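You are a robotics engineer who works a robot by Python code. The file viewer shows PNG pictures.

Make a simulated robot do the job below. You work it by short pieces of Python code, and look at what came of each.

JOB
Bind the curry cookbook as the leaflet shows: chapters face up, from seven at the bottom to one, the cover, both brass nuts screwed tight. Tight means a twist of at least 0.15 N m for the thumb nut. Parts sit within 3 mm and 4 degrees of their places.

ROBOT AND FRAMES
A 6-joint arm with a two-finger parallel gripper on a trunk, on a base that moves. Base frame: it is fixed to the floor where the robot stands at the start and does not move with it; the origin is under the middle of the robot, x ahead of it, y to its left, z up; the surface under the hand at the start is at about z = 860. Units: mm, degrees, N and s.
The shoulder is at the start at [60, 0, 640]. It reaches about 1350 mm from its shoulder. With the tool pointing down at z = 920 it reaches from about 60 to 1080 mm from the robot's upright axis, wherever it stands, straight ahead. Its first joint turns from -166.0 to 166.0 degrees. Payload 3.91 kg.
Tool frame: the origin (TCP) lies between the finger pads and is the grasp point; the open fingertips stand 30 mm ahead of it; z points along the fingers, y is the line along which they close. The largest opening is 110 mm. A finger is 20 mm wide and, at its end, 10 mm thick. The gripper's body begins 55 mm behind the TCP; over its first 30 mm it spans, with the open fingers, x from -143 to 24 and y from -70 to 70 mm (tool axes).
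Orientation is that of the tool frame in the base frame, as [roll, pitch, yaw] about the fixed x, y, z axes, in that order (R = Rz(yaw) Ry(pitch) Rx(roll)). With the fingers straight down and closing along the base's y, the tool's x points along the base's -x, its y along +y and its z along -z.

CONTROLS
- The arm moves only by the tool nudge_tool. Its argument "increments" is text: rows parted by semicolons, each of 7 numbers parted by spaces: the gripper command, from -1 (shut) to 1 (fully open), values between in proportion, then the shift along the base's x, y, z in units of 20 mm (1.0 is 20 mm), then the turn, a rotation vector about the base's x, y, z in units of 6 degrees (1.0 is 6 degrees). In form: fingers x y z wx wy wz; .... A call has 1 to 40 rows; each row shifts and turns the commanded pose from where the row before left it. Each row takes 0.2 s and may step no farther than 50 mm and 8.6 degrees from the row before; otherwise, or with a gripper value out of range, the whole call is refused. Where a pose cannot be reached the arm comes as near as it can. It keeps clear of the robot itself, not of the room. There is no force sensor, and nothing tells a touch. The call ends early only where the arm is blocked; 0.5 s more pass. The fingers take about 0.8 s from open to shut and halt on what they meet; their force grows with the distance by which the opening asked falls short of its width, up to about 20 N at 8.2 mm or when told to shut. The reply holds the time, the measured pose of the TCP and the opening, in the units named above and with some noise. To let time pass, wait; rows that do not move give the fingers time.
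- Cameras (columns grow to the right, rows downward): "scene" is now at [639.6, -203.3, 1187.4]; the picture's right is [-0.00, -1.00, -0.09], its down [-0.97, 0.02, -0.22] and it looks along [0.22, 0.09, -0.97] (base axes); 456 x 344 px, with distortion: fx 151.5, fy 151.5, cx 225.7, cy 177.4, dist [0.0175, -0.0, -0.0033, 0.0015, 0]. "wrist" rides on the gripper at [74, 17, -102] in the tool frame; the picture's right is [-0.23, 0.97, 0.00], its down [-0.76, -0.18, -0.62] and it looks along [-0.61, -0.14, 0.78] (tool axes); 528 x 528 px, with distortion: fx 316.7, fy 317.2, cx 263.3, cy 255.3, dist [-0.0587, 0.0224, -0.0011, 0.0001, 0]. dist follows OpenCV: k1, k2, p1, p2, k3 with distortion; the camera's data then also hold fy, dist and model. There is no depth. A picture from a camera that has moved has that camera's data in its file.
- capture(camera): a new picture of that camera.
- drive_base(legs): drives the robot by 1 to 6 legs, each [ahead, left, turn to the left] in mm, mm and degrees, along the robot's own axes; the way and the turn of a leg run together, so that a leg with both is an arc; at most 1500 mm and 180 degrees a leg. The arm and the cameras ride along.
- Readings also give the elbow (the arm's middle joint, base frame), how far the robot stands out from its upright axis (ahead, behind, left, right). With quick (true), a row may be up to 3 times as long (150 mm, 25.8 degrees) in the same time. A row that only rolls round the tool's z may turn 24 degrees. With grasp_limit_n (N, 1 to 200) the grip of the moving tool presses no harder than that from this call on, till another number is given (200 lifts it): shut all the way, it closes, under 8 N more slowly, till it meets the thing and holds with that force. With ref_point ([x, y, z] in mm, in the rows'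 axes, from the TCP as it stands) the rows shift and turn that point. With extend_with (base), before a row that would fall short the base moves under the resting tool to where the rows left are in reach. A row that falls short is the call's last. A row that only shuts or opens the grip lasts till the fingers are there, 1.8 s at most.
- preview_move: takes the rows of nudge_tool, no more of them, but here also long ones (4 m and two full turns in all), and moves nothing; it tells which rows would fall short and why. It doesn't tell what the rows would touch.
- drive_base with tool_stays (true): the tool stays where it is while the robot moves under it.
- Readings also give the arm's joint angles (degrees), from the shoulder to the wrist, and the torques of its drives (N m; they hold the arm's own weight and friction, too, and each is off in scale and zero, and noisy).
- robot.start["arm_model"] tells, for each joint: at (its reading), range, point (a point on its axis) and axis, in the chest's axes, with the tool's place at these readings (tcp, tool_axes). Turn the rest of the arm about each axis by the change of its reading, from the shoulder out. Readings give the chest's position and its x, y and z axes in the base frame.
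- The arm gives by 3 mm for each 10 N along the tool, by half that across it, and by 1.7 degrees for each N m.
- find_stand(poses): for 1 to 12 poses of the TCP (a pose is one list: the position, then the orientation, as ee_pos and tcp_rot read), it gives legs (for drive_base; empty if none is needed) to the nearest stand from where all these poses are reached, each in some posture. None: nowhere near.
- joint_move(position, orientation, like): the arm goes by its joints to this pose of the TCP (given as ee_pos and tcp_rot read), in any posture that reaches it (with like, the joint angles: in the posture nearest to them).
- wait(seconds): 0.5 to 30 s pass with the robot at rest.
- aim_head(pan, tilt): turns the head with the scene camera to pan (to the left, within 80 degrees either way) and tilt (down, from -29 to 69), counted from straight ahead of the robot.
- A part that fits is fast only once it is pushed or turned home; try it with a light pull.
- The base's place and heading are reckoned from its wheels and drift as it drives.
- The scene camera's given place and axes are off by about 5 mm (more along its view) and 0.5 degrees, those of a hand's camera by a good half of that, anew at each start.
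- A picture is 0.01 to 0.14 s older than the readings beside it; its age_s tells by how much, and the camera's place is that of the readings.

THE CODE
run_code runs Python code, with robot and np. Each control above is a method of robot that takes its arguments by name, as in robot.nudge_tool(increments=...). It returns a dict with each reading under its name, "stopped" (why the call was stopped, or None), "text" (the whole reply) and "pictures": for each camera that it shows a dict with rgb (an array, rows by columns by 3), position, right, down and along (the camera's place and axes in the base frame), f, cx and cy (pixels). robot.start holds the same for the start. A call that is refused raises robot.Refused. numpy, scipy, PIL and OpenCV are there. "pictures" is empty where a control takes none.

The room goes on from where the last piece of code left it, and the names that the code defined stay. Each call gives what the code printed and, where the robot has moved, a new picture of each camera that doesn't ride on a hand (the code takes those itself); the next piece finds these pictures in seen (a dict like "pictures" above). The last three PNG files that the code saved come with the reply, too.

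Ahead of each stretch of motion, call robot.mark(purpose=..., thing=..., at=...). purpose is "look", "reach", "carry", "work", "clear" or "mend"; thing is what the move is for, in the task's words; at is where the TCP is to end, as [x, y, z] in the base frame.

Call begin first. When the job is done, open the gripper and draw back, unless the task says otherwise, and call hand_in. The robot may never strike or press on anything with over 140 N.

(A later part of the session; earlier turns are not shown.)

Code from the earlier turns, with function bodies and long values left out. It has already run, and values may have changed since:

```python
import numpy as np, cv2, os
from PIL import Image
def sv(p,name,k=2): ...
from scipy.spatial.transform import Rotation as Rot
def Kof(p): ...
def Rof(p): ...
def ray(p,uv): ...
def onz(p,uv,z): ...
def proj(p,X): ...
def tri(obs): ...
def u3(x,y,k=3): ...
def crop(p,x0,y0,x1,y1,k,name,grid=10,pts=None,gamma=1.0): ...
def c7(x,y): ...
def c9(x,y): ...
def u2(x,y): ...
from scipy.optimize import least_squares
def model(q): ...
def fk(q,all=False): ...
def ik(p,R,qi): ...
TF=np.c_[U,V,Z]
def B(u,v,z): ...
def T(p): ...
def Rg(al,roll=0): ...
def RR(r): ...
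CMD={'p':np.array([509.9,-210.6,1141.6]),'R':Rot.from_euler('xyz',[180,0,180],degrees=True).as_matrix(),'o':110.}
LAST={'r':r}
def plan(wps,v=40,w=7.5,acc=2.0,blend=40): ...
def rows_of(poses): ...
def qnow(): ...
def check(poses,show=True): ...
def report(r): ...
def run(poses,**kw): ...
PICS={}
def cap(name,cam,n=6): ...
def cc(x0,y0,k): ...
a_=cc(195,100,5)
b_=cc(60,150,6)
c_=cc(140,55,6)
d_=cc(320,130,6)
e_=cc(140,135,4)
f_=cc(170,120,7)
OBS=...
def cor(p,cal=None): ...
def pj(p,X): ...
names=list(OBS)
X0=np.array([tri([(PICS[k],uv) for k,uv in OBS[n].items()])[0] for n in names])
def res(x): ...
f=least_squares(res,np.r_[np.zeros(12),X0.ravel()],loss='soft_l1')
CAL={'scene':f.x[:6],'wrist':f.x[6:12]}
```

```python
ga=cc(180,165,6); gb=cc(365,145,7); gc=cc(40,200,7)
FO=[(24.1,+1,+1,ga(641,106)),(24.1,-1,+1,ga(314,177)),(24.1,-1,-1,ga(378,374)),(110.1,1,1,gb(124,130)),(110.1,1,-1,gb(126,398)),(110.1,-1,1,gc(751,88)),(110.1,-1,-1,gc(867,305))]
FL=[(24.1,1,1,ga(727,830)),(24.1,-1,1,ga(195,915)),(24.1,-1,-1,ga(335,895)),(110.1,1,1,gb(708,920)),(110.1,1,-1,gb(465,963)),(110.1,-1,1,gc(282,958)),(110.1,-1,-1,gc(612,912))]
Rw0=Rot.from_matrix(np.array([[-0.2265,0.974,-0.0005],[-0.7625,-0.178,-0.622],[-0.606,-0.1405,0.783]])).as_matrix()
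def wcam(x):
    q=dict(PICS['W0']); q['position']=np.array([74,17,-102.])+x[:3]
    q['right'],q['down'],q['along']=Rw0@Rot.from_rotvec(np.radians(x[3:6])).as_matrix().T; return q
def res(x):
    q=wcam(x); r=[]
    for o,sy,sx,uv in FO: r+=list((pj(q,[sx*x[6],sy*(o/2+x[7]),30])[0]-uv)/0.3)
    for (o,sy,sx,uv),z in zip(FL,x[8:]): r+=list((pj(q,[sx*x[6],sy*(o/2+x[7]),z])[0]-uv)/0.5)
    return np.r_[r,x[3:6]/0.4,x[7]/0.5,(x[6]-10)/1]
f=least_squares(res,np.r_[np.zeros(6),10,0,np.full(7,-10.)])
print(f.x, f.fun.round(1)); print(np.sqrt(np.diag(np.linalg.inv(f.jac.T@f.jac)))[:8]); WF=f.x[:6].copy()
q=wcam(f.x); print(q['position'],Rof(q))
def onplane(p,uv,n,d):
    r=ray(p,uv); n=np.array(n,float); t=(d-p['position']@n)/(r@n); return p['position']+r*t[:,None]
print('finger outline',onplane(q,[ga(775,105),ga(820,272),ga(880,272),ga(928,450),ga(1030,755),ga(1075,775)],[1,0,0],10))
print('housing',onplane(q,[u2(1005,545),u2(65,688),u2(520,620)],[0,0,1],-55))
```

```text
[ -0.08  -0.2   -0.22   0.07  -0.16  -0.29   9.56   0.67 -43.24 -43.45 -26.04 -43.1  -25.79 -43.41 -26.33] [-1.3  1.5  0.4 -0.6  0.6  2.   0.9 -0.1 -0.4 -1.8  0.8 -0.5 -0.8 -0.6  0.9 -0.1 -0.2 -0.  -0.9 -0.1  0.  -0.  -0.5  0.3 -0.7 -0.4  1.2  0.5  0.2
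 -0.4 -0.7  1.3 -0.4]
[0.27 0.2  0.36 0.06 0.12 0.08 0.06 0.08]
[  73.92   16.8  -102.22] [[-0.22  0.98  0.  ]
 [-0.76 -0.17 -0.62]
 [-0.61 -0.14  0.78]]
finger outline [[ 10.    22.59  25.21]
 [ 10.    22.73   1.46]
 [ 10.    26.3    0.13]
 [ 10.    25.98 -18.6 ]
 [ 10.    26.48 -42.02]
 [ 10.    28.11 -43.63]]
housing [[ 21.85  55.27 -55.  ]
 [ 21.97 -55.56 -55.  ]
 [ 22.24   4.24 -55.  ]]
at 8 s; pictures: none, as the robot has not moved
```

```python
import time
src=r'''
from scipy.ndimage import map_coordinates, gaussian_filter
def rv(w): return Rot.from_rotvec(np.radians(w)).as_matrix()
RX90=rv([-90,0,0])
PR={}   # name -> [value, prior mean, prior sd]
def par(n,v,sd,mean=None):
    v=np.atleast_1d(np.array(v,float)); PR[n]=[v.copy(),v.copy() if mean is None else np.atleast_1d(np.array(mean,float)),np.broadcast_to(np.array(sd,float),v.shape).copy()]
def vals(): return {k:v[0] for k,v in PR.items()}
VIEW={}; STOP={}; MOUNT={}
def addview(name,stop,mount):
    p=PICS[name]; rd=p['read']
    if stop not in STOP:
        STOP[stop]=(T(rd['ee_pos']),TF.T@RR(rd)); par('stop_'+stop,np.zeros(6),[.8,.8,.8,.2,.2,.2])
    if mount not in MOUNT:
        R=RR(rd); MOUNT[mount]=(R.T@(p['position']-np.array(rd['ee_pos'])),R.T@Rot.from_matrix(Rof(p).T).as_matrix()); par('m_'+mount,np.zeros(6),[.6,.6,.6,.15,.15,.15])
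    VIEW[name]=(stop,mount)
def tool(x,stop):
    p,R=STOP[stop]; d=x['stop_'+stop]; return p+d[:3],rv(d[3:])@R
def mnt(x,mount):
    mp,mR=MOUNT[mount]; d=x['m_'+mount]
    if mount!='w': d=d+x['scal']
    return mp+mR@d[:3],mR@rv(d[3:])
def camv(x,name):
    stop,mount=VIEW[name]; p,R=tool(x,stop); mp,mR=mnt(x,mount); q=PICS[name]; Rc=(R@mR).T
    return {'position':p+R@mp,'right':Rc[0],'down':Rc[1],'along':Rc[2],'f':q['f'],'fy':q['fy'],'cx':q['cx'],'cy':q['cy'],'dist':q['dist'],'rgb':q['rgb']}
def dims(x,n): return x['cdim'] if n=='cover' else x['pdim']   # L,W,t,e
def pose(x,key):
    kind,n=key[0],key[1]
    if kind=='cradle': d=x['cradle']; return d[:3],rv(d[3:])
    if kind=='rack': d=x['rack_'+n]; return d[:3],rv(d[3:])@RX90
    if kind=='book': d=x['book_'+n]; return d[:3],rv(d[3:])
    if kind=='hand':
        d=x['hand_'+key[3]]; p,R=tool(x,key[2]); return p+R@d[:3],R@RH0@rv(d[3:])
    if kind=='tool': return tool(x,n)
TABI={'red':0,'orange':1,'yellow':2,'green':3,'blue':4,'purple':5,'pink':6}
def pbox(x,n):
    L,W,t,e=dims(x,n); return np.array([-L/2,e-W,-t/2]),np.array([L/2,e,t/2])
def tabbox(x,n):
    L,W,t,e=dims(x,n); pit,w,h,tt=x['tab']; c=(3-TABI[n])*pit
    return np.array([c-w/2,e-W-h,-tt/2]),np.array([c+w/2,e-W,tt/2])
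def boxedges(lo,hi):
    E=[]
    for ax in range(3):
        o=[i for i in range(3) if i!=ax]
        for s0 in (0,1):
            for s1 in (0,1):
                a=lo.copy(); a[o[0]]=(lo,hi)[s0][o[0]]; a[o[1]]=(lo,hi)[s1][o[1]]; b=a.copy(); b[ax]=hi[ax]; E.append((a,b))
    return E
def segs(x,key,cpos):
    """segments in the world (table frame) of one object"""
    p,R=pose(x,key)
    if key[0]=='cradle':
        Lc,Y1,Y4,X6,Y5,Z5,Y7,X7,Z7=x['crd']; ps,ph,pr=x['post']; h=Lc/2
        E=[([-h,Y1,0],[h,Y1,0]),([-h,Y1,0],[-h,-68,0]),([h,Y1,0],[h,Y4,0]),([-h+15,Y4,0],[h,Y4,0]),([-X6,Y5,Z5],[X6,Y5,Z5]),([-X6,-50,Z5],[-X6,Y5,Z5]),([X6,-50,Z5],[X6,Y5,Z5]),([-X7,Y7,Z7],[X7,Y7,Z7]),([X7,Y7,Z7],[X7,Y7,-8]),([-X7,Y7,Z7],[-X7,Y7,-8]),([-X7,Y7,Z7],[-X7,20,Z7])]
        c=R.T@(cpos-p)
        for s in (-1,1):
            o=np.array([s*ps/2,0,0]); d=c-o; n=np.array([-d[1],d[0],0]); n/=np.linalg.norm(n)
            for k in (-1,1): E.append((o+k*pr*n+[0,0,3],o+k*pr*n+[0,0,ph-4]))
            t=o+[0,0,ph-pr]; d=c-t; d/=np.linalg.norm(d); up=np.cross(d,n); up*=np.sign(up[2])
            E.append((t+up*pr-n*.3,t+up*pr+n*.3))
    else:
        n=key[1]; lo,hi=pbox(x,n); E=boxedges(lo,hi)
        if n!='cover':
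            y=hi[1]-x['strip'][0]; E.append(([lo[0],y,hi[2]],[hi[0],y,hi[2]])); E+=boxedges(*tabbox(x,n))
    return np.array(E,float)@R.T+p
def boxes(x,keys):
    out=[]
    for key in keys:
        p,R=pose(x,key)
        if key[0]=='cradle':
            Lc,Y1,Y4,X6,Y5,Z5,Y7,X7,Z7=x['crd']
            out+=[(p,R,np.array([-X7,Y7,Z7]),np.array([X7,Y5,-3.])),(p,R,np.array([-X6,Y4+1,Z7]),np.array([X6,Y5,Z5])),(p,R,np.array([-X6,-58,Z7]),np.array([-Lc/2-1,Y5,Z5])),(p,R,np.array([Lc/2+1,-58,Z7]),np.array([X6,Y5,Z5]))]
        else:
            out.append((p,R,*pbox(x,key[1])))
            if key[1]!='cover': out.append((p,R,*tabbox(x,key[1])))
    for v in range(8): out.append((np.array([722.,133-36*v,0]),np.eye(3),np.array([-46,-13,860.]),np.array([46,13,915.])))
    return out
def hit(c,X,bx,sh=0.4):
    h=np.zeros(len(X),bool)
    for p,R,lo,hi in bx:
        o=R.T@(c-p); d=(X-c)@R; d[np.abs(d)<1e-9]=1e-9
        t0=(lo+sh-o)/d; t1=(hi-sh-o)/d; a=np.minimum(t0,t1).max(1); b=np.maximum(t0,t1).min(1)
        h|=(a<b)&(a<1)&(b>0)
    return h
def gboxes(x,name):
    stop=VIEW[name][0]; p,R=tool(x,stop); o=PICS[name]['read']['opening']/2; A=np.array
    out=[(p,R,A([-25,-58,-110.]),A([24,58,-54.]))]
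    for s in (-1,1):
        for (th,z0,z1) in ((12,0,32),(16,-56,3)):
            ys=sorted([s*(o-0.5),s*(o+th)]); out.append((p,R,A([-12,ys[0],z0]),A([12,ys[1],z1])))
    return out
MEAS={}
def search(name,keys,occ=(),rad=2.5,step=4,thr=5,only=None):
    x=vals(); c=camv(x,name); img=PICS[name]['img']; H,Wd=img.shape[:2]
    bx=boxes(x,list(keys)+list(occ))+gboxes(x,name); cand=[]
    for key in keys:
        S=segs(x,key,c['position'])
        for i,(a,b) in enumerate(S):
            t=np.linspace(0,1,200); X=a+np.outer(t,b-a); cz=(X-c['position'])@Rof(c).T
            ok=(cz[:,2]>10)&(np.hypot(cz[:,0],cz[:,1])<2.1*cz[:,2])
            if ok.sum()<3: continue
            t=t[ok]; X=X[ok]; uv=pj(c,X); s=np.r_[0,np.cumsum(np.linalg.norm(np.diff(uv,axis=0),axis=1))]
            ss=np.arange(2.5,s[-1]-2.5,step) if s[-1]>8 else np.array([s[-1]/2])
            tt=np.interp(ss,s,t); X=a+np.outer(tt,b-a); uv=pj(c,X); tg=pj(c,X+(b-a)*1e-3)-uv; tg/=np.linalg.norm(tg,axis=1,keepdims=True)
            ok=(uv[:,0]>4)&(uv[:,0]<Wd-5)&(uv[:,1]>4)&(uv[:,1]<H-5)&~hit(c['position'],X,bx)
            for j in np.where(ok)[0]: cand.append((key,i,tt[j],uv[j],tg[j],min(1.5,s[-1]/4)))
    out=[]
    if not cand: MEAS[name]=[]; return 0
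    UV=np.array([q[3] for q in cand]); TG=np.array([q[4] for q in cand]); ID=np.array([hash((q[0],q[1])) for q in cand])
    ds=np.arange(-rad-1,rad+1.01,0.25)
    for k,(key,i,t,uv,tg,al) in enumerate(cand):
        if only is not None and not only(key,i): continue
        n=np.array([-tg[1],tg[0]]); D=UV-uv
        near=(ID!=ID[k])&(np.abs(D@tg)<step*0.75)&(np.abs(D@n)<2.2)&(np.abs(TG@tg)>0.9)
        if near.any(): continue
        pts=uv+ds[:,None,None]*n+np.array([-al,0,al])[None,:,None]*tg
        pr=np.stack([map_coordinates(img[...,ch],[pts[...,1],pts[...,0]],order=1,mode='nearest').mean(1) for ch in range(3)],1)
        g=np.linalg.norm(pr[4:]-pr[:-4],axis=1); g=np.convolve(g,[1/9,2/9,3/9,2/9,1/9],'valid'); dd=ds[4:-4]
        pk=[j for j in range(1,len(g)-1) if g[j]>=g[j-1] and g[j]>g[j+1] and g[j]>thr]
        if not pk: continue
        j=max(pk,key=lambda j:g[j]**0.5*np.exp(-0.5*(dd[j]/rad*1.5)**2))
        d=dd[j]+0.25*0.5*(g[j-1]-g[j+1])/(g[j-1]-2*g[j]+g[j+1])
        out.append((key,i,t,uv+d*n,n,min(1,g[j]/20)))
    G={}
    for o in out: G.setdefault(o[0],[]).append(o)
    MEAS[name]=[(key,*[np.array([o[j] for o in L]) for j in range(1,6)]) for key,L in G.items()]
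    return len(out)
PTS={}  # view -> list of (function of x giving a 3D point, uv, sd)
def vres(x,name,sd=0.35):
    c=camv(x,name); r=[]
    for key,i,t,uv,n,w in MEAS.get(name,[]):
        S=segs(x,key,c['position'])[i]; X=S[:,0]+t[:,None]*(S[:,1]-S[:,0])
        cnt=np.bincount(i)[i]; e=((pj(c,X)-uv)*n).sum(1)/sd
        r.append(np.sign(e)*np.sqrt(np.log1p(e*e))*w*np.minimum(1,np.sqrt(6/cnt)))
    for fn,uv,s in PTS.get(name,[]):
        e=(pj(c,fn(x))[0]-uv)/s; r.append(np.sign(e)*np.sqrt(4*np.log1p(e*e/4)))
    return np.concatenate(r) if r else np.zeros(0)
class Tr(dict):
    def __init__(s,d): super().__init__(d); s.used=set()
    def __getitem__(s,k): s.used.add(k); return dict.__getitem__(s,k)
EXTRA=[]
def solve(views,free=None,iters=6):
    fs=[(lambda x,v=v:vres(x,v)) for v in views]+EXTRA; use=[]
    for f_ in fs:
        t=Tr(vals()); f_(t); use.append(t.used)
    al=set().union(*use[:len(views)]); free=[k for k in PR if k in al and (free is None or free(k))]
    off=dict(zip(free,np.r_[0,np.cumsum([len(PR[k][0]) for k in free])])); N=sum(len(PR[k][0]) for k in free)
    for it in range(iters):
        x=vals(); Hh=np.zeros((N,N)); g=np.zeros(N); cost=0
        for f_,us in zip(fs,use):
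            r0=f_(x); J=np.zeros((len(r0),N)); cost+=r0@r0
            for k in free:
                if k in us:
                    for j in range(len(x[k])):
                        y=dict(x); y[k]=x[k].copy(); y[k][j]+=1e-3; J[:,off[k]+j]=(f_(y)-r0)/1e-3
            Hh+=J.T@J; g+=J.T@r0
        for k in free:
            v,m,s=PR[k]; ii=off[k]+np.arange(len(v)); Hh[ii,ii]+=1/s**2; g[ii]+=(v-m)/s**2
        d=-np.linalg.solve(Hh,g)
        for k in free: PR[k][0]=PR[k][0]+0.8*d[off[k]:off[k]+len(PR[k][0])]
    C=np.sqrt(np.diag(np.linalg.inv(Hh))); SD.update({k:C[off[k]:off[k]+len(PR[k][0])] for k in free}); return cost
SD={}
def show(ks):
    for k in ks: print(k,PR[k][0].round(2),'+-',SD.get(k,np.zeros(1)).round(2))
def overlay(name,fn,k=3,box=None,gamma=0.8,extra=None):
    x=vals(); c=camv(x,name); P=[]
    for key,i,t,uv,n,w in MEAS.get(name,[]):
        S=segs(x,key,c['position'])[i]; P+=list(pj(c,S[:,0]+t[:,None]*(S[:,1]-S[:,0])))
    a=PICS[name]['rgb']; x0,y0,x1,y1=box or (0,0,a.shape[1],a.shape[0])
    im=np.ascontiguousarray(cv2.resize((255*(a[y0:y1,x0:x1]/255.)**gamma).astype(np.uint8),None,fx=k,fy=k,interpolation=cv2.INTER_CUBIC))
    f_=lambda u,v:(int(round((u-x0+.5)*k-.5)),int(round((v-y0+.5)*k-.5)))
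    for u,v in P: cv2.circle(im,f_(u,v),1,(255,0,255),-1)
    for X in [q[0](x) for q in PTS.get(name,[])]+list(extra if extra is not None else []): cv2.drawMarker(im,f_(*pj(c,X)[0]),(0,255,255),cv2.MARKER_CROSS,9,1)
    Image.fromarray(im).save(fn)
'''
exec(src)
q=wcam(np.r_[WF]); MOUNT['w']=(q['position'],Rof(q).T); par('m_w',np.zeros(6),[.3,.3,.3,.08,.08,.08])
par('scal',CAL['scene'],[4,4,6,.5,.5,.5],mean=np.zeros(6))
for n,s,m in [('S0','0','s0'),('W0b','0','w'),('S1b','0','s1'),('L1s','L1','s1'),('L1w2','L1','w'),('L1s2','L1','s2'),('L1s3','L1','s3')]: addview(n,s,m)
par('pdim',[196,150,6,13.5],[5,5,1,3]); par('cdim',[202,156,4,15],[5,5,2,3]); par('strip',[26],3); par('tab',[27,25,14,6],[2,3,4,1])
par('post',[110,57,2.7],[3,4,1]); par('crd',[205,-138,15,119,34,7,-149,118,-43],5)
par('cradle',[705.5,499,903,0,0,0],[5,5,5,.1,.1,2])
RACK=['green','red','pink','cover','blue','orange','purple','yellow']
for i,n in enumerate(RACK): par('rack_'+n,[724,132.5-35.8*i,883.7,0,0,0],[5,5,4,2,.1,1.5])
# hand-picked points first
ren={'W0':'W0b','S1':'S1b'}
def loc(key,f_):
    def g(x):
        p,R=pose(x,key); return p+R@np.array(f_(x),float)
    return g
CR=('cradle',None)
def corner(n,sx,sy,sz,kind='rack'):
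    def f_(x):
        lo,hi=pbox(x,n); return (lo+hi)/2+np.array([sx,sy,sz])*(hi-lo)/2
    return loc((kind,n),f_)
def hole(key,s): return loc(key,lambda x:[s*x['post'][0]/2,0,dims(x,key[1])[2]/2])
FN={'postF tip':loc(CR,lambda x:[x['post'][0]/2,0,x['post'][1]-2.7]),'postN tip':loc(CR,lambda x:[-x['post'][0]/2,0,x['post'][1]-2.7]),
'postF base':loc(CR,lambda x:[x['post'][0]/2,0,0]),'postN base':loc(CR,lambda x:[-x['post'][0]/2,0,0]),
'cover FR':loc(CR,lambda x:[x['crd'][0]/2,x['crd'][1],0]),'cover NR':loc(CR,lambda x:[-x['crd'][0]/2,x['crd'][1],0]),'cover FL':loc(CR,lambda x:[x['crd'][0]/2,x['crd'][2],0]),
'bot FR':loc(CR,lambda x:x['crd'][[7,6,8]]),'rim NL':loc(CR,lambda x:x['crd'][[3,4,5]]*[-1,1,1]),'rim FL':loc(CR,lambda x:x['crd'][[3,4,5]]),
'holeN':hole(('rack','green'),-1),'green nb':corner('green',-1,1,1),'green nt':corner('green',-1,-1,1),'red nt':corner('red',-1,-1,-1),
'cover nt':corner('cover',-1,-1,0),'blue nt':corner('blue',-1,-1,0),'orange nt':corner('orange',-1,-1,0),'purple nt':corner('purple',-1,-1,0)}
for n in ['nutN','nutF','leaf br','leaf bl','leaf tl','table nl']:
    par('pt_'+n,T(tri([(cor(PICS[k]),uv) for k,uv in OBS[n].items()])[0]),10); FN[n]=(lambda x,n=n:x['pt_'+n])
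for n,fn in FN.items():
    for k,uv in OBS[n].items(): PTS.setdefault(ren.get(k,k),[]).append((fn,np.array(uv),0.25 if n=='holeN' else 0.8))
PTS['L1s3'].append((hole(('rack','green'),1),np.array(a_(333,223)),0.25))
PTS['S0']+=[(corner('green',1,-1,0),np.array(u3(645,220)),1.),(corner('cover',1,-1,0),np.array(u3(901,259)),1.),(corner('yellow',1,-1,0),np.array(u3(1335,372)),1.),(corner('pink',1,-1,0),np.array(u3(805,258)),1.),(corner('blue',1,-1,0),np.array(u3(990,298)),1.),(corner('orange',1,-1,0),np.array(u3(1095,322)),1.),(corner('purple',1,-1,0),np.array(u3(1208,345)),1.)]
PTS['W0b']+=[(corner('yellow',-1,-1,-1),np.array(gc(576,93)),1.),(corner('pink',-1,-1,1),np.array(e_(804,417)),1.)]
VS=list(VIEW)
print(solve(VS,iters=12))
show(['scal','m_w','stop_0','stop_L1','pdim','cdim','post','crd','cradle']+['rack_'+n for n in RACK])
```

```text
40.134136528792865
scal [-0.19  1.09  4.77  0.26 -0.5  -0.12] +- [0.76 0.88 0.78 0.16 0.18 0.15]
m_w [-0.12  0.06 -0.12 -0.05 -0.06  0.07] +- [0.29 0.29 0.29 0.08 0.07 0.07]
stop_0 [ 0.16  0.19  0.19  0.01  0.06 -0.07] +- [0.68 0.71 0.71 0.14 0.14 0.13]
stop_L1 [-0.56 -0.58 -0.25  0.   -0.18 -0.13] +- [0.66 0.7  0.69 0.15 0.15 0.14]
pdim [199.21 150.74   6.1   14.05] +- [0.98 1.12 0.96 0.91]
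cdim [204.82 156.65   4.    14.77] +- [1.88 3.6  2.   2.73]
post [110.84  55.94   2.7 ] +- [0.59 0.64 1.  ]
crd [ 205.97 -140.62   15.65  119.41   33.19    5.9  -149.24  117.83  -41.76] +- [1.   0.92 1.23 1.34 2.54 1.79 2.18 1.96 3.12]
cradle [705.81 502.21 902.62   0.03  -0.    -0.  ] +- [1.23 1.44 1.3  0.1  0.09 0.22]
rack_green [726.01 134.49 883.79  -0.6    0.02  -0.03] +- [0.98 1.07 1.11 0.37 0.09 0.3 ]
rack_red [725.7   98.27 883.7   -0.6    0.    -0.24] +- [1.05 3.71 1.5  1.54 0.1  1.41]
rack_pink [725.43  62.29 883.91  -0.5    0.01   0.12] +- [2.49 3.51 3.   1.48 0.1  0.53]
rack_cover [726.01  26.36 884.11  -0.47  -0.     0.3 ] +- [1.31 3.56 3.33 1.44 0.1  0.37]
rack_blue [725.86  -9.4  884.    -0.49  -0.     0.11] +- [1.14 3.49 1.44 1.46 0.1  0.36]
rack_orange [725.83 -45.42 884.01  -0.41   0.01   0.08] +- [1.16 3.5  1.43 1.46 0.1  0.34]
rack_purple [725.19 -80.78 884.88  -0.56   0.01   0.19] +- [1.19 3.5  1.44 1.46 0.1  0.34]
rack_yellow [ 725.93 -117.26  883.72   -0.34    0.      0.17] +- [2.43 3.62 2.83 1.52 0.1  0.59]
at 8 s; pictures: none, as the robot has not moved
```

```python
RK=[('rack',n) for n in RACK]
def srch(rad):
    for v in VS:
        keys=RK+[CR]
        if v=='L1s3': keys=[('rack','green'),CR]
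        if v in('L1s','L1s2'): keys=[CR]
        print(v,search(v,keys,occ=[k for k in RK if k not in keys],rad=rad),end='; ')
t0=time.time()
for rad in (2.5,2,1.5):
    srch(rad); print(solve(VS,iters=5))
print(time.time()-t0)
show(['scal','m_w','m_s0','m_s1','m_s2','m_s3','stop_0','stop_L1','pdim','cdim','tab','strip','post','crd','cradle']+['rack_'+n for n in RACK])
overlay('S0','a.png'); overlay('L1w2','b.png',k=2,box=(0,60,528,400)); overlay('L1s2','c.png')
```

```text
S0 1089; W0b 586; S1b 369; L1s 219; L1w2 297; L1s2 311; L1s3 176; 422.42433554163523
S0 1097; W0b 573; S1b 370; L1s 220; L1w2 334; L1s2 312; L1s3 231; 336.9211753556265
S0 1094; W0b 568; S1b 369; L1s 219; L1w2 343; L1s2 312; L1s3 216; 310.32202775656646
60.298556327819824
scal [ 0.34  1.57  5.28  0.48 -0.4  -0.09] +- [0.45 0.6  0.49 0.1  0.11 0.1 ]
m_w [-0.13  0.25 -0.29 -0.06 -0.01  0.06] +- [0.28 0.29 0.28 0.06 0.07 0.07]
m_s0 [-0.47  0.32 -0.57  0.08  0.14 -0.03] +- [0.36 0.37 0.34 0.09 0.09 0.08]
m_s1 [ 0.97  0.38 -0.27  0.01 -0.03 -0.07] +- [0.38 0.39 0.37 0.09 0.09 0.09]
m_s2 [ 0.68 -0.31  0.43 -0.02  0.06  0.09] +- [0.4  0.4  0.39 0.1  0.1  0.09]
m_s3 [-1.17 -0.35  0.47 -0.03 -0.2   0.  ] +- [0.43 0.38 0.4  0.1  0.1  0.09]
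stop_0 [ 0.27 -0.24 -0.13  0.21  0.27  0.06] +- [0.63 0.66 0.64 0.1  0.09 0.11]
stop_L1 [-0.45  0.19  0.1   0.08 -0.1  -0.  ] +- [0.62 0.66 0.6  0.11 0.09 0.12]
pdim [199.11 150.17   6.28  14.34] +- [0.49 0.43 0.04 0.31]
cdim [205.02 156.52   4.78  14.61] +- [0.85 0.72 0.14 2.42]
tab [27.95 25.32 15.67  5.76] +- [0.08 0.15 0.11 0.07]
strip [24.08] +- [0.21]
post [110.21  56.3    2.83] +- [0.36 0.37 0.06]
crd [ 205.14 -139.55   15.82  119.64   33.12    6.7  -147.51  119.33  -43.67] +- [0.54 0.5  0.53 0.43 0.8  0.51 0.51 0.32 0.34]
cradle [706.05 502.01 902.47  -0.03  -0.03  -0.09] +- [1.03 1.14 0.99 0.09 0.07 0.13]
rack_green [725.81 135.87 884.25   0.09  -0.02   0.01] +- [0.75 0.72 0.86 0.11 0.06 0.13]
rack_red [725.7   99.93 884.23   0.06   0.02   0.05] +- [0.76 0.72 0.86 0.11 0.07 0.12]
rack_pink [725.74  63.68 884.57   0.04  -0.05   0.04] +- [0.78 0.73 0.88 0.11 0.07 0.12]
rack_cover [725.65  27.91 884.48   0.06  -0.02   0.08] +- [0.85 0.77 2.47 0.12 0.09 0.13]
rack_blue [725.71  -8.17 884.41   0.06   0.01  -0.  ] +- [0.84 0.8  0.9  0.12 0.09 0.13]
rack_orange [725.67 -44.56 884.65  -0.16  -0.02   0.02] +- [0.86 0.84 0.9  0.13 0.08 0.12]
rack_purple [725.51 -80.44 884.63  -0.11   0.04   0.01] +- [0.89 0.88 0.92 0.13 0.08 0.13]
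rack_yellow [ 725.53 -116.37  884.7    -0.13    0.05   -0.01] +- [0.93 0.94 0.94 0.15 0.07 0.13]
at 8 s; pictures: a.png, b.png, c.png
```

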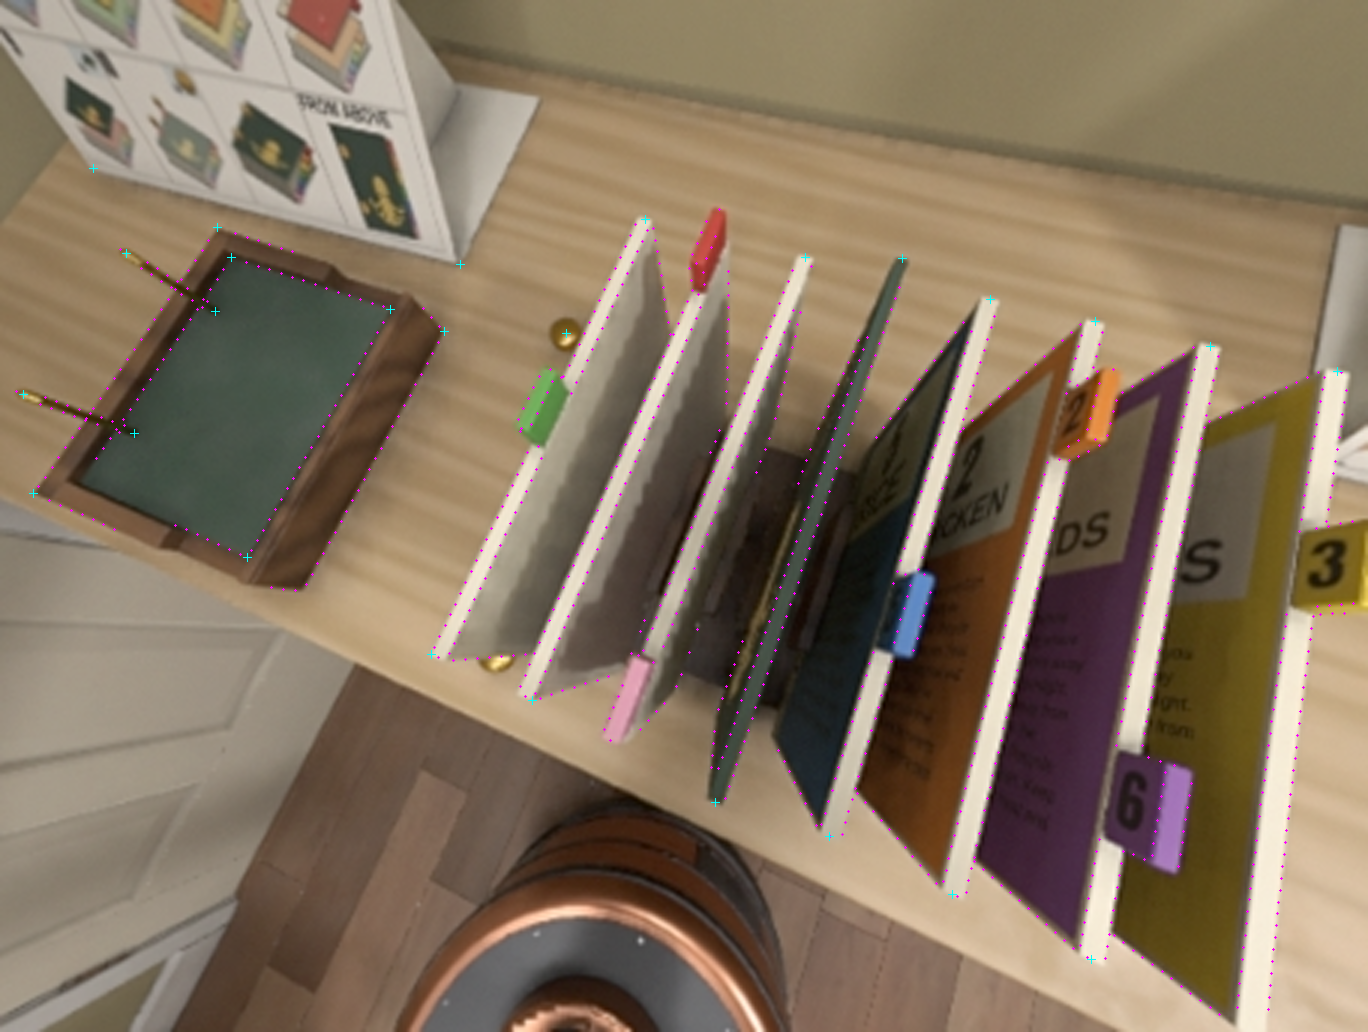

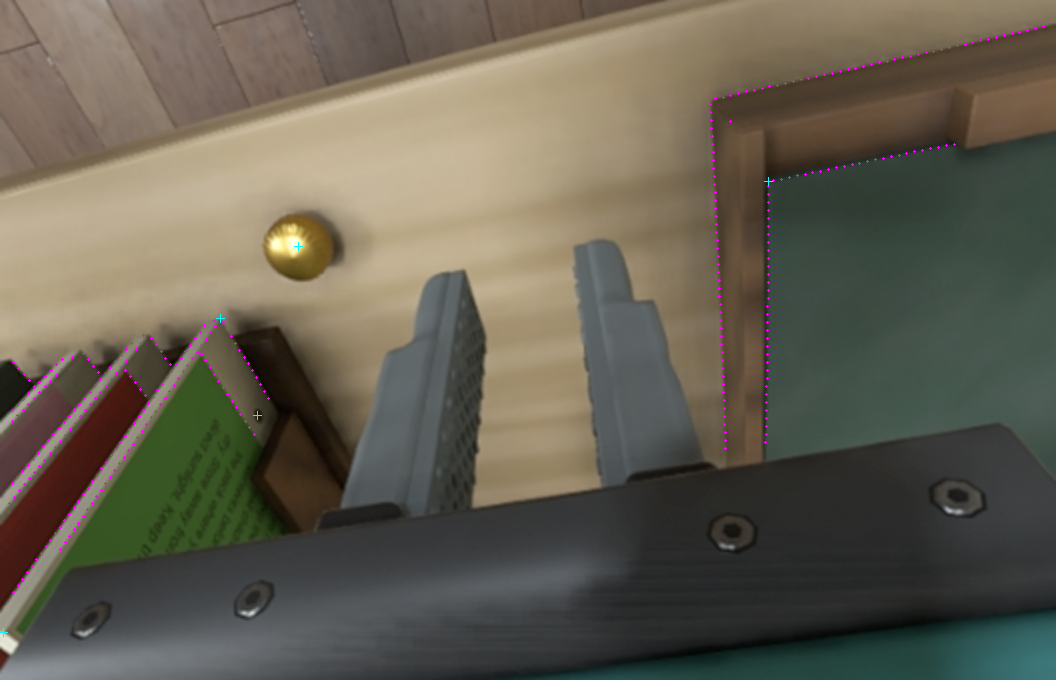

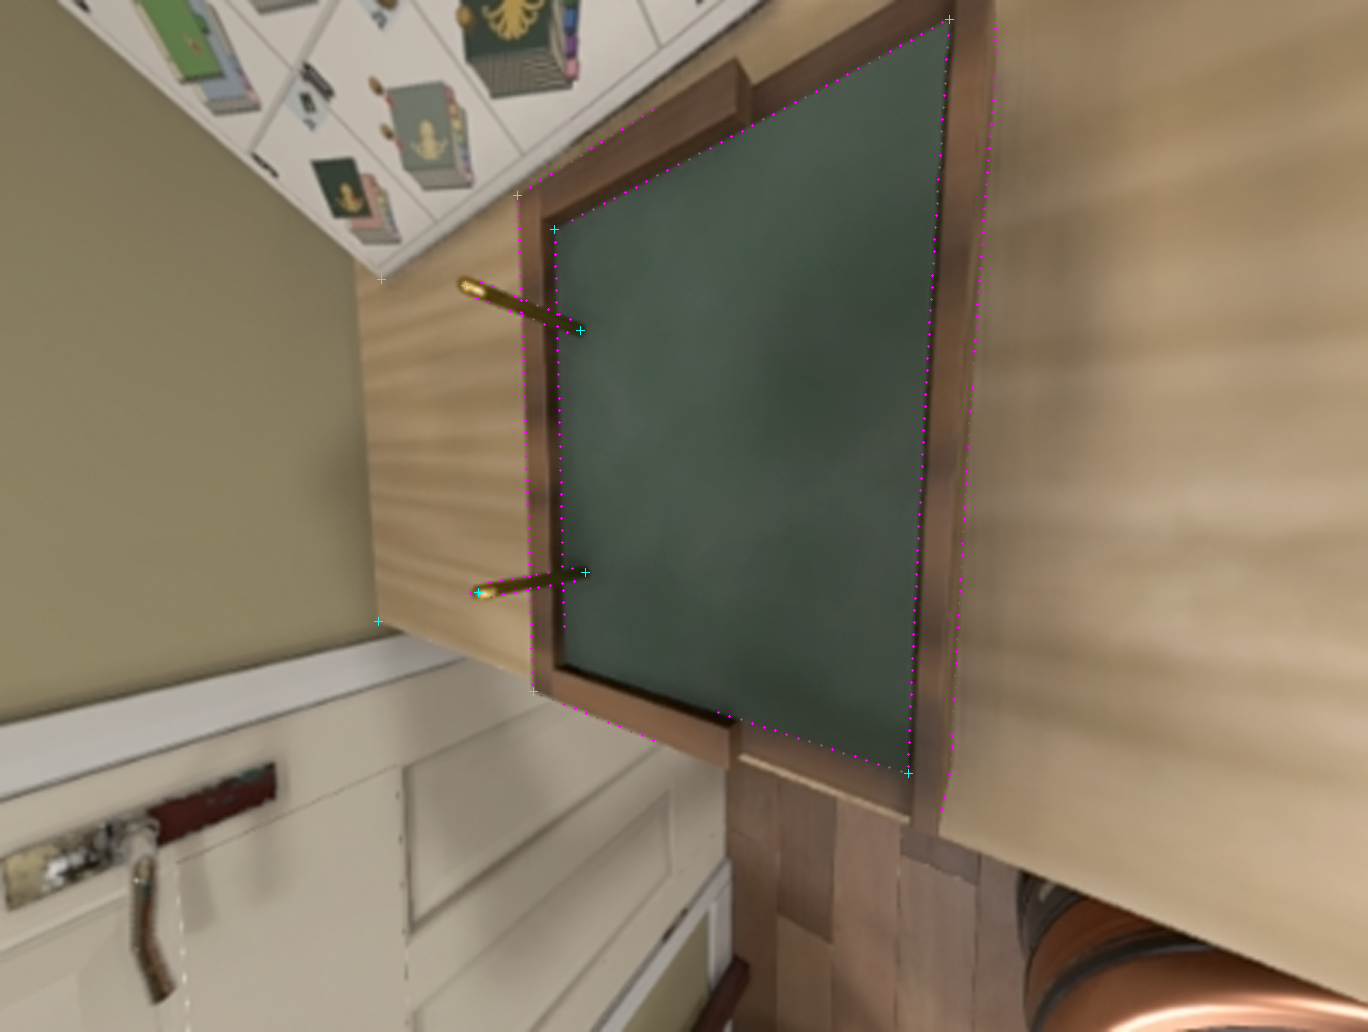

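```python
INRACK=list(RACK); STACK=[]
def boxpts(lo,hi,s=10):
    g=[np.linspace(lo[i],hi[i],max(2,int(np.ceil((hi[i]-lo[i])/s))+1)) for i in range(3)]
    P=np.array(np.meshgrid(*g)).reshape(3,-1).T
    return P[np.any(np.isclose(P,lo)|np.isclose(P,hi),axis=1)]
def sdf(P,p,R,lo,hi):
    q=np.abs((P-p)@R-(lo+hi)/2)-(hi-lo)/2
    return np.linalg.norm(np.maximum(q,0),axis=1)+np.minimum(q.max(1),0)
HEAD=[35,22]
def handparts(o):
    A=np.array; h=o/2
    pan,tilt=np.radians(HEAD); al=A([np.sin(tilt),np.sin(pan)*np.cos(tilt),np.cos(pan)*np.cos(tilt)]); pv=A([-94.5,0,-130])
    f=np.r_[boxpts(A([-10,h,0]),A([10,h+10,30]),5),boxpts(A([-10,h,-43]),A([10,h+13.5,0]),5),boxpts(A([-12,h,-55]),A([12,h+16,-43]),5)]
    return {'fing':(np.r_[f,f*[1,-1,1]],0),'body':(boxpts(A([-24,-60,-140]),A([24,60,-55])),0),'head':(A([pv,pv+al*45]),58),'wcam':(A([[80,18,-112.]]),25),'wrist':(A([[0,0,z] for z in (-150,-180,-205,-230)]),62)}
def obstacles(skip=()):
    x=vals(); A=np.array; I=np.eye(3); O={}
    for n in INRACK:
        if n in skip: continue
        p,R=pose(x,('rack',n)); O[n]=(p,R,*pbox(x,n))
        if n!='cover': O[n+'tab']=(p,R,*tabbox(x,n))
    O['rack']=(A([725.7,10,0]),I,A([-85,-150,860]),A([85,150,870]))
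    for i in range(8):
        for s in (-1,1): O['rib%d%d'%(i,s)]=(A([725.7,135.8-36*i+s*8,0]),I,A([-46,-3.5,860]),A([46,3.5,918]))
    p,R=pose(x,CR); O['cradle']=(p,R,A([-120,-150,-44]),A([120,33,0])); O['fence']=(p,R,A([-120,17,-44]),A([120,33,7]))
    O['fenceN']=(p,R,A([-120,-65,-44]),A([-104,33,7])); O['fenceF']=(p,R,A([104,-65,-44]),A([120,33,7]))
    if STACK: O['stack']=(p,R,A([-100,-152,0]),A([100,14,6.*len(STACK)]))
    for s in (-1,1): O['post%d'%s]=(p,R,A([s*55-3,-3,0]),A([s*55+3,3,56.5]))
    O['table']=(np.zeros(3),I,A([550,-1000,820]),A([1200,860,859.5]))
    for n in NUTS: c=x['pt_'+n]; O[n]=(c,I,A([-13,-13,-12.]),A([13,13,14.]))
    a,b,c=x['pt_leaf br'],x['pt_leaf bl'],x['pt_leaf tl']; e1=(b-a)/np.linalg.norm(b-a); e2=c-b; e2-=e1*(e1@e2); l2=np.linalg.norm(e2); e2/=l2
    O['leaflet']=(a,np.c_[e1,e2,np.cross(e1,e2)],A([0,0,-2]),A([np.linalg.norm(b-a),l2,2]))
    return O
NUTS=['nutN','nutF']
def clear(poses,held=None,skip=(),lim=15):
    O=obstacles(skip); best={}; prev=(CMD['p'],CMD['R'],CMD['o'])
    for k,cur in enumerate(poses):
        for s in (0.5,1):
            p=T(prev[0]*(1-s)+cur[0]*s); R=TF.T@(Rot.from_rotvec(s*Rot.from_matrix(cur[1]@prev[1].T).as_rotvec()).as_matrix()@prev[1])
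            H=handparts(max(6,cur[2]))
            if held is not None: H['held']=(held,0)
            for hn,(P,rad) in H.items():
                W=P@R.T+p
                for on,ob in O.items():
                    d=sdf(W,*ob).min()-rad
                    if d<best.get((hn,on),(1e9,))[0]: best[(hn,on)]=(round(float(d),1),k)
        prev=cur
    print('clearance',sorted([(v[0],k[0],k[1],v[1]) for k,v in best.items() if v[0]<lim]))
AL=55; GA,GB=30,12
def grasp_of(n):
    x=vals(); p,R=pose(x,('rack',n)); lo,hi=pbox(x,n)
    return p+R@np.array([lo[0]+GA,lo[1]+GB,0])
DIR=np.array([np.cos(np.radians(AL)),0,-np.sin(np.radians(AL))])
RH0=(TF.T@Rg(AL)).T@RX90
r=robot.aim_head(pan=35,tilt=22); report(r); cap('L1s4','scene')
g=grasp_of('pink'); print(g)
ps=plan([(B(580,215,1090),Rg(70),20),(B(*(g-DIR*100)),Rg(AL),20),(B(*(g-DIR*62)),Rg(AL),20,0.7)],acc=2)
check(ps); clear(ps,lim=25); print(np.array([T(x[0]) for x in ps]))
sv(PICS['L1s4'],'a.png',2)
```

```text
t 9.9 stopped None tcp(uvz) [ 588.4  285.  1001.3] err [-1.6 -0.   1.3] [0.2 0.3 0.1] open 24.1 q [-5.1, -0.4, 0.0, 97.7, 0.2, 82.7, 26.1] tq [0.16, -27.29, -1.48, -20.35, -0.07, -0.01, 0.01]
[ 656.08   63.54 1008.34]
rows 11 qmin [ -5. -16.  98.  -8.  51.   7.] qmax [ 16.  -0. 109.   0.  83.  26.] max step [4. 3. 2. 3. 4. 4.]
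clearance [(7.1, 'fing', 'pinktab', 10), (10.9, 'fing', 'pink', 10), (13.7, 'fing', 'cover', 10), (15.7, 'fing', 'red', 10)]
[[ 589.25  279.77 1006.73]
 [ 587.11  264.74 1026.05]
 [ 583.92  242.47 1054.69]
 [ 582.06  217.53 1078.55]
 [ 583.62  187.   1089.28]
 [ 587.93  150.88 1090.11]
 [ 592.34  115.18 1090.17]
 [ 597.94   82.56 1087.98]
 [ 607.83   65.72 1076.85]
 [ 617.08   63.54 1064.03]
 [ 620.52   63.54 1059.12]]
at 10 s; pictures: scene, a.png
```

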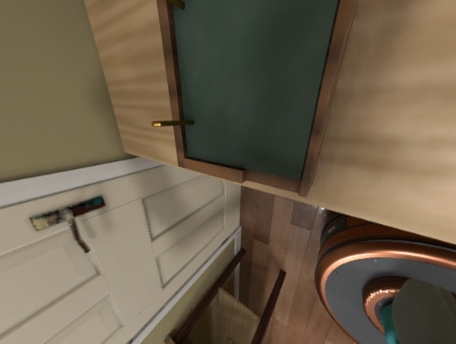

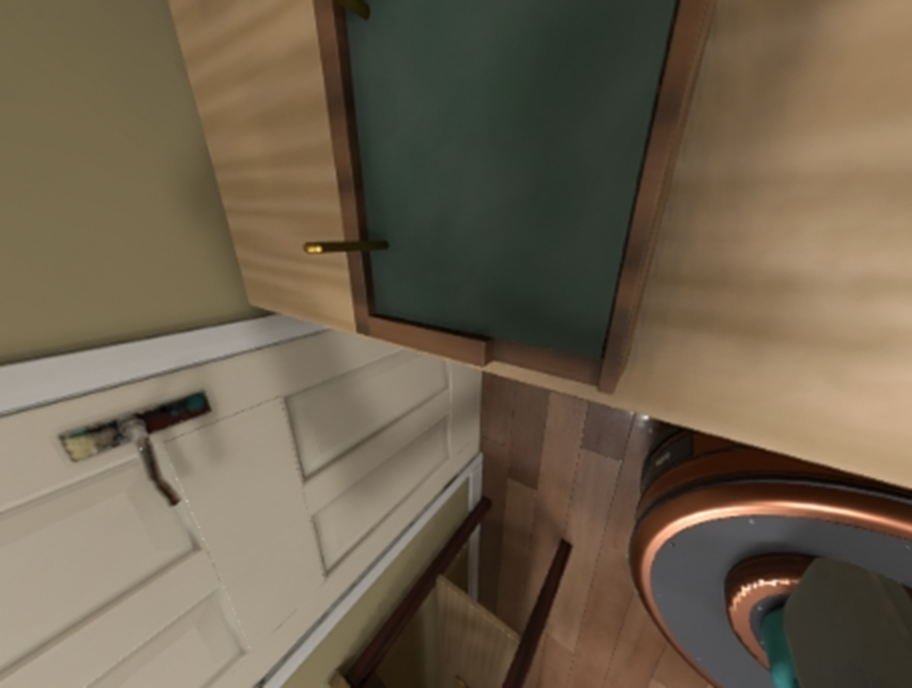

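```python
addview('L1s4','L1','h')
robot.mark(purpose='reach',thing='chapter 7 (pink)',at=B(*g).round(0).tolist())
run(ps)
cap('P7s','scene'); cap('P7w','wrist'); addview('P7s','P7','h'); addview('P7w','P7','w')
search('L1s4',[CR],rad=3); search('P7s',RK+[CR],rad=3); search('P7w',RK,rad=3)
overlay('P7s','a.png'); overlay('P7w','b.png',k=2)
```

```text
t 12.6 stopped None tcp(uvz) [ 618.3   62.3 1061.7] err [-2.2 -1.2  2.6] [0.08 0.3  0.16] open 19.9 q [16.0, -14.5, 0.0, 108.7, -3.6, 51.2, 6.5] tq [-0.06, -12.06, -1.56, -21.05, -0.18, -0.79, 0.12]
at 13 s; pictures: scene, a.png, b.png
```

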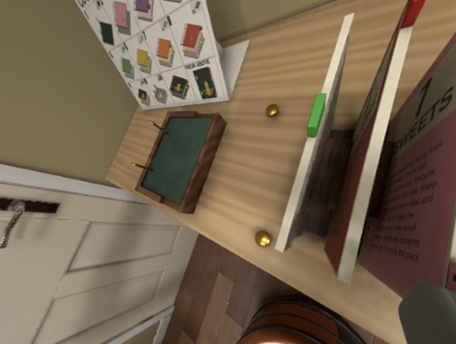

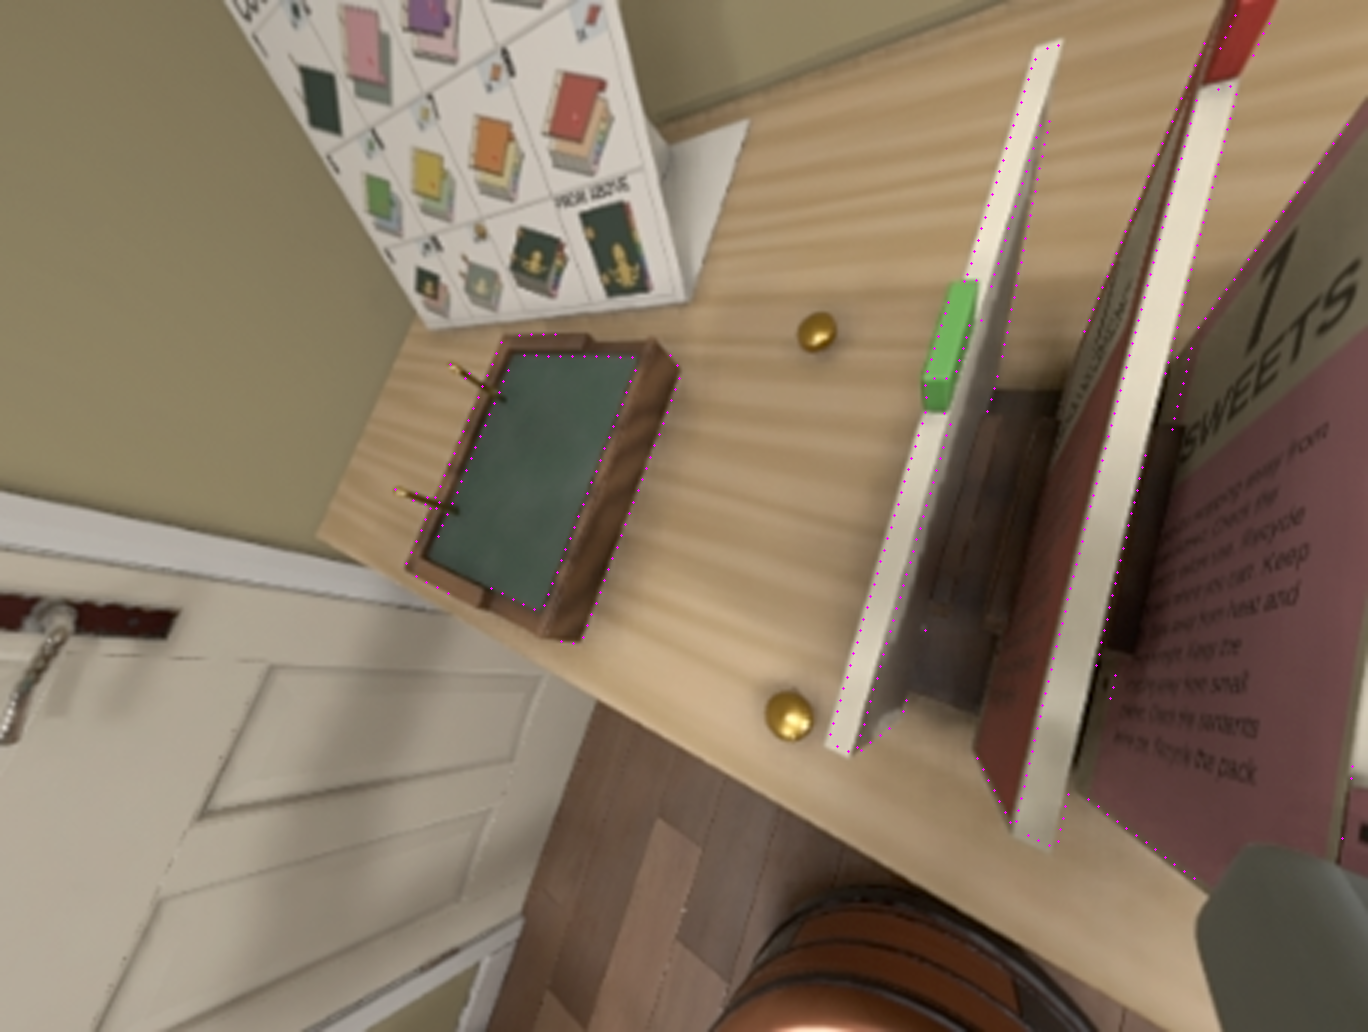

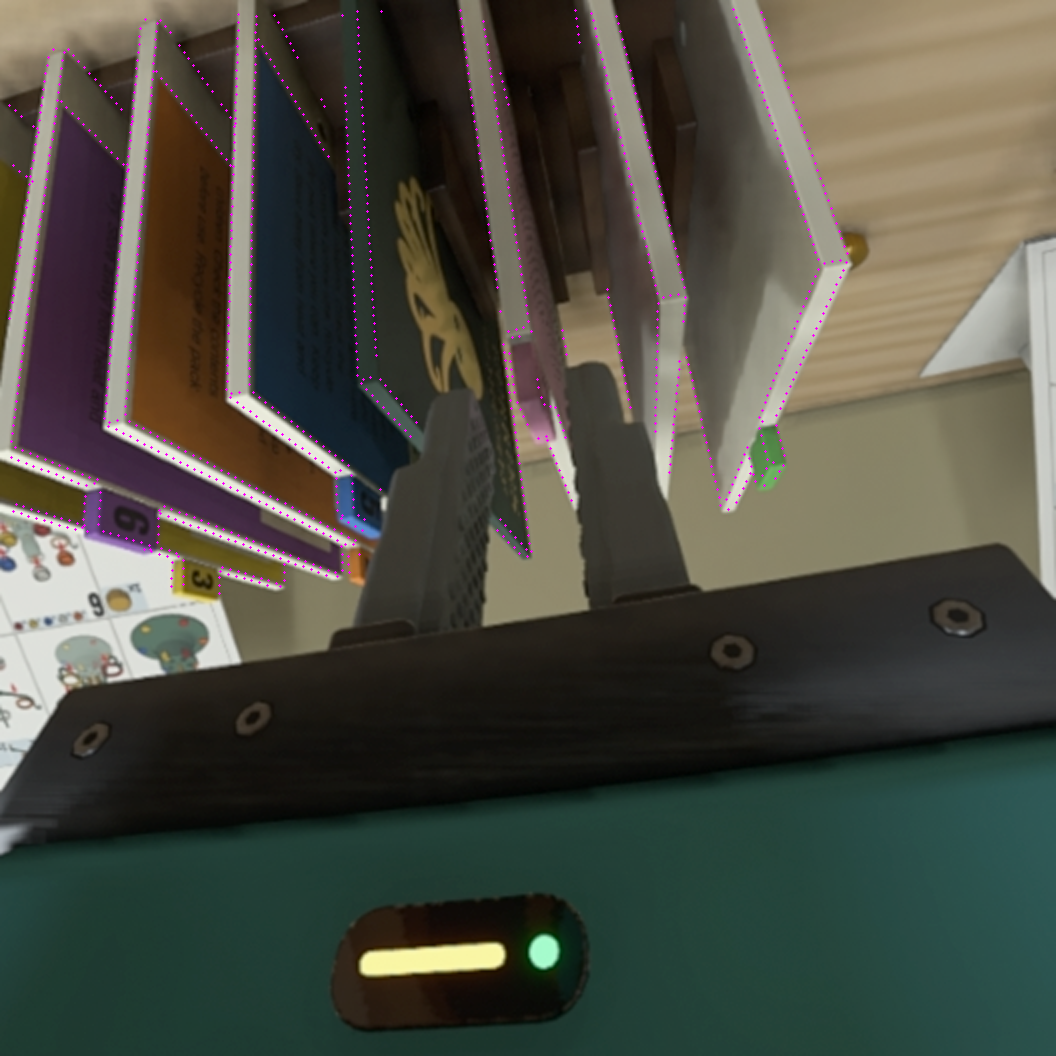

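```python
VS=list(VIEW)
print(solve(VS,iters=4))
search('L1s4',[CR],rad=1.5); search('P7s',RK+[CR],rad=1.5); search('P7w',RK,rad=1.5)
print(solve(VS,iters=5))
show(['scal','m_w','m_h','stop_0','stop_L1','stop_P7','pdim','cdim','tab','strip','post','crd','cradle']+['rack_'+n for n in RACK])
for k in ['L1s4','P7s','P7w']:
    p=PICS[k]; rd=p['read']; R=RR(rd); print(k,R.T@(p['position']-np.array(rd['ee_pos'])),np.round(Rof(p)@R,4).tolist())
```

```text
670.3593225143727
517.7909416396004
scal [ 0.36  1.21  5.04  0.41 -0.45 -0.08] +- [0.41 0.53 0.42 0.09 0.1  0.09]
m_w [-0.11  0.29 -0.4  -0.07  0.02  0.09] +- [0.27 0.28 0.27 0.06 0.06 0.06]
m_h [ 0.6  -0.9  -0.01 -0.1   0.02  0.07] +- [0.32 0.35 0.34 0.09 0.08 0.08]
stop_0 [ 0.31 -0.03  0.15  0.2   0.23  0.08] +- [0.52 0.56 0.56 0.09 0.08 0.1 ]
stop_L1 [-0.52  0.47  0.56  0.05 -0.15  0.01] +- [0.55 0.6  0.53 0.1  0.08 0.1 ]
stop_P7 [ 0.22  0.04 -0.73  0.1   0.1   0.09] +- [0.47 0.46 0.46 0.09 0.07 0.1 ]
pdim [199.23 150.04   6.22  14.31] +- [0.46 0.38 0.03 0.29]
cdim [203.96 156.71   4.87  14.56] +- [0.97 0.52 0.1  2.42]
tab [27.96 25.23 15.64  5.66] +- [0.07 0.12 0.07 0.05]
strip [24.03] +- [0.16]
post [110.25  56.3    2.81] +- [0.32 0.33 0.06]
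crd [ 205.21 -139.66   15.83  119.7    33.14    6.7  -147.62  119.25  -43.64] +- [0.51 0.45 0.47 0.39 0.72 0.46 0.47 0.29 0.31]
cradle [705.86 502.48 903.43  -0.02  -0.01  -0.04] +- [0.93 1.09 0.9  0.09 0.07 0.11]
rack_green [725.87 136.43 885.02   0.14  -0.04   0.07] +- [0.67 0.63 0.77 0.1  0.05 0.11]
rack_red [725.89 100.36 884.9    0.06  -0.04   0.11] +- [0.68 0.63 0.77 0.09 0.06 0.1 ]
rack_pink [725.85  64.19 885.06   0.05  -0.04   0.08] +- [0.69 0.64 0.78 0.09 0.07 0.11]
rack_cover [724.99  28.25 884.91   0.04   0.04   0.15] +- [0.79 0.66 2.46 0.11 0.08 0.11]
rack_blue [725.65  -7.81 885.31  -0.     0.     0.07] +- [0.72 0.69 0.78 0.1  0.07 0.11]
rack_orange [725.84 -43.97 885.23  -0.1   -0.05   0.07] +- [0.74 0.73 0.79 0.1  0.06 0.11]
rack_purple [725.72 -79.93 885.06  -0.05   0.08   0.02] +- [0.77 0.77 0.81 0.1  0.06 0.11]
rack_yellow [ 725.77 -115.91  885.14   -0.13    0.07    0.01] +- [0.8  0.83 0.83 0.13 0.07 0.12]
L1s4 [-72.38  55.23 -52.89] [[-0.0011, -0.8191, 0.5737], [0.9272, -0.2158, -0.3063], [0.3747, 0.5316, 0.7597]]
P7s [-73.13  55.41 -51.32] [[0.0005, -0.8194, 0.5732], [0.9265, -0.2153, -0.3085], [0.3762, 0.5312, 0.7591]]
P7w [  72.05   17.74 -102.89] [[-0.2282, 0.9736, 0.0013], [-0.7623, -0.1779, -0.6223], [-0.6056, -0.143, 0.7828]]
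at 13 s; pictures: none, as the robot has not moved
```

```python
def rebase():
    r=LAST['r']; CMD['p']=np.array(r['ee_pos'],float); CMD['R']=RR(r)
def grip(o,n=1,**kw): return run([(CMD['p'],CMD['R'],o)]*n,**kw)
rebase()
g=grasp_of('pink')
ps=plan([(B(*g),Rg(AL),20,0.7)],acc=1.5); clear(ps)
run(ps)
```

```text
clearance [(5.7, 'fing', 'pinktab', 0), (5.8, 'fing', 'pink', 1), (9.5, 'fing', 'red', 3), (9.6, 'fing', 'cover', 2)]
t 13.8 stopped None tcp(uvz) [ 655.8   64.  1008.2] err [-0.3  0.  -0.5] [ 0.33 -0.1   0.23] open 19.9 q [16.3, -10.7, 0.0, 111.1, -3.6, 44.5, 6.6] tq [0.61, -15.91, -0.99, -20.46, 0.01, -0.81, 0.01]
at 14 s; pictures: scene
```

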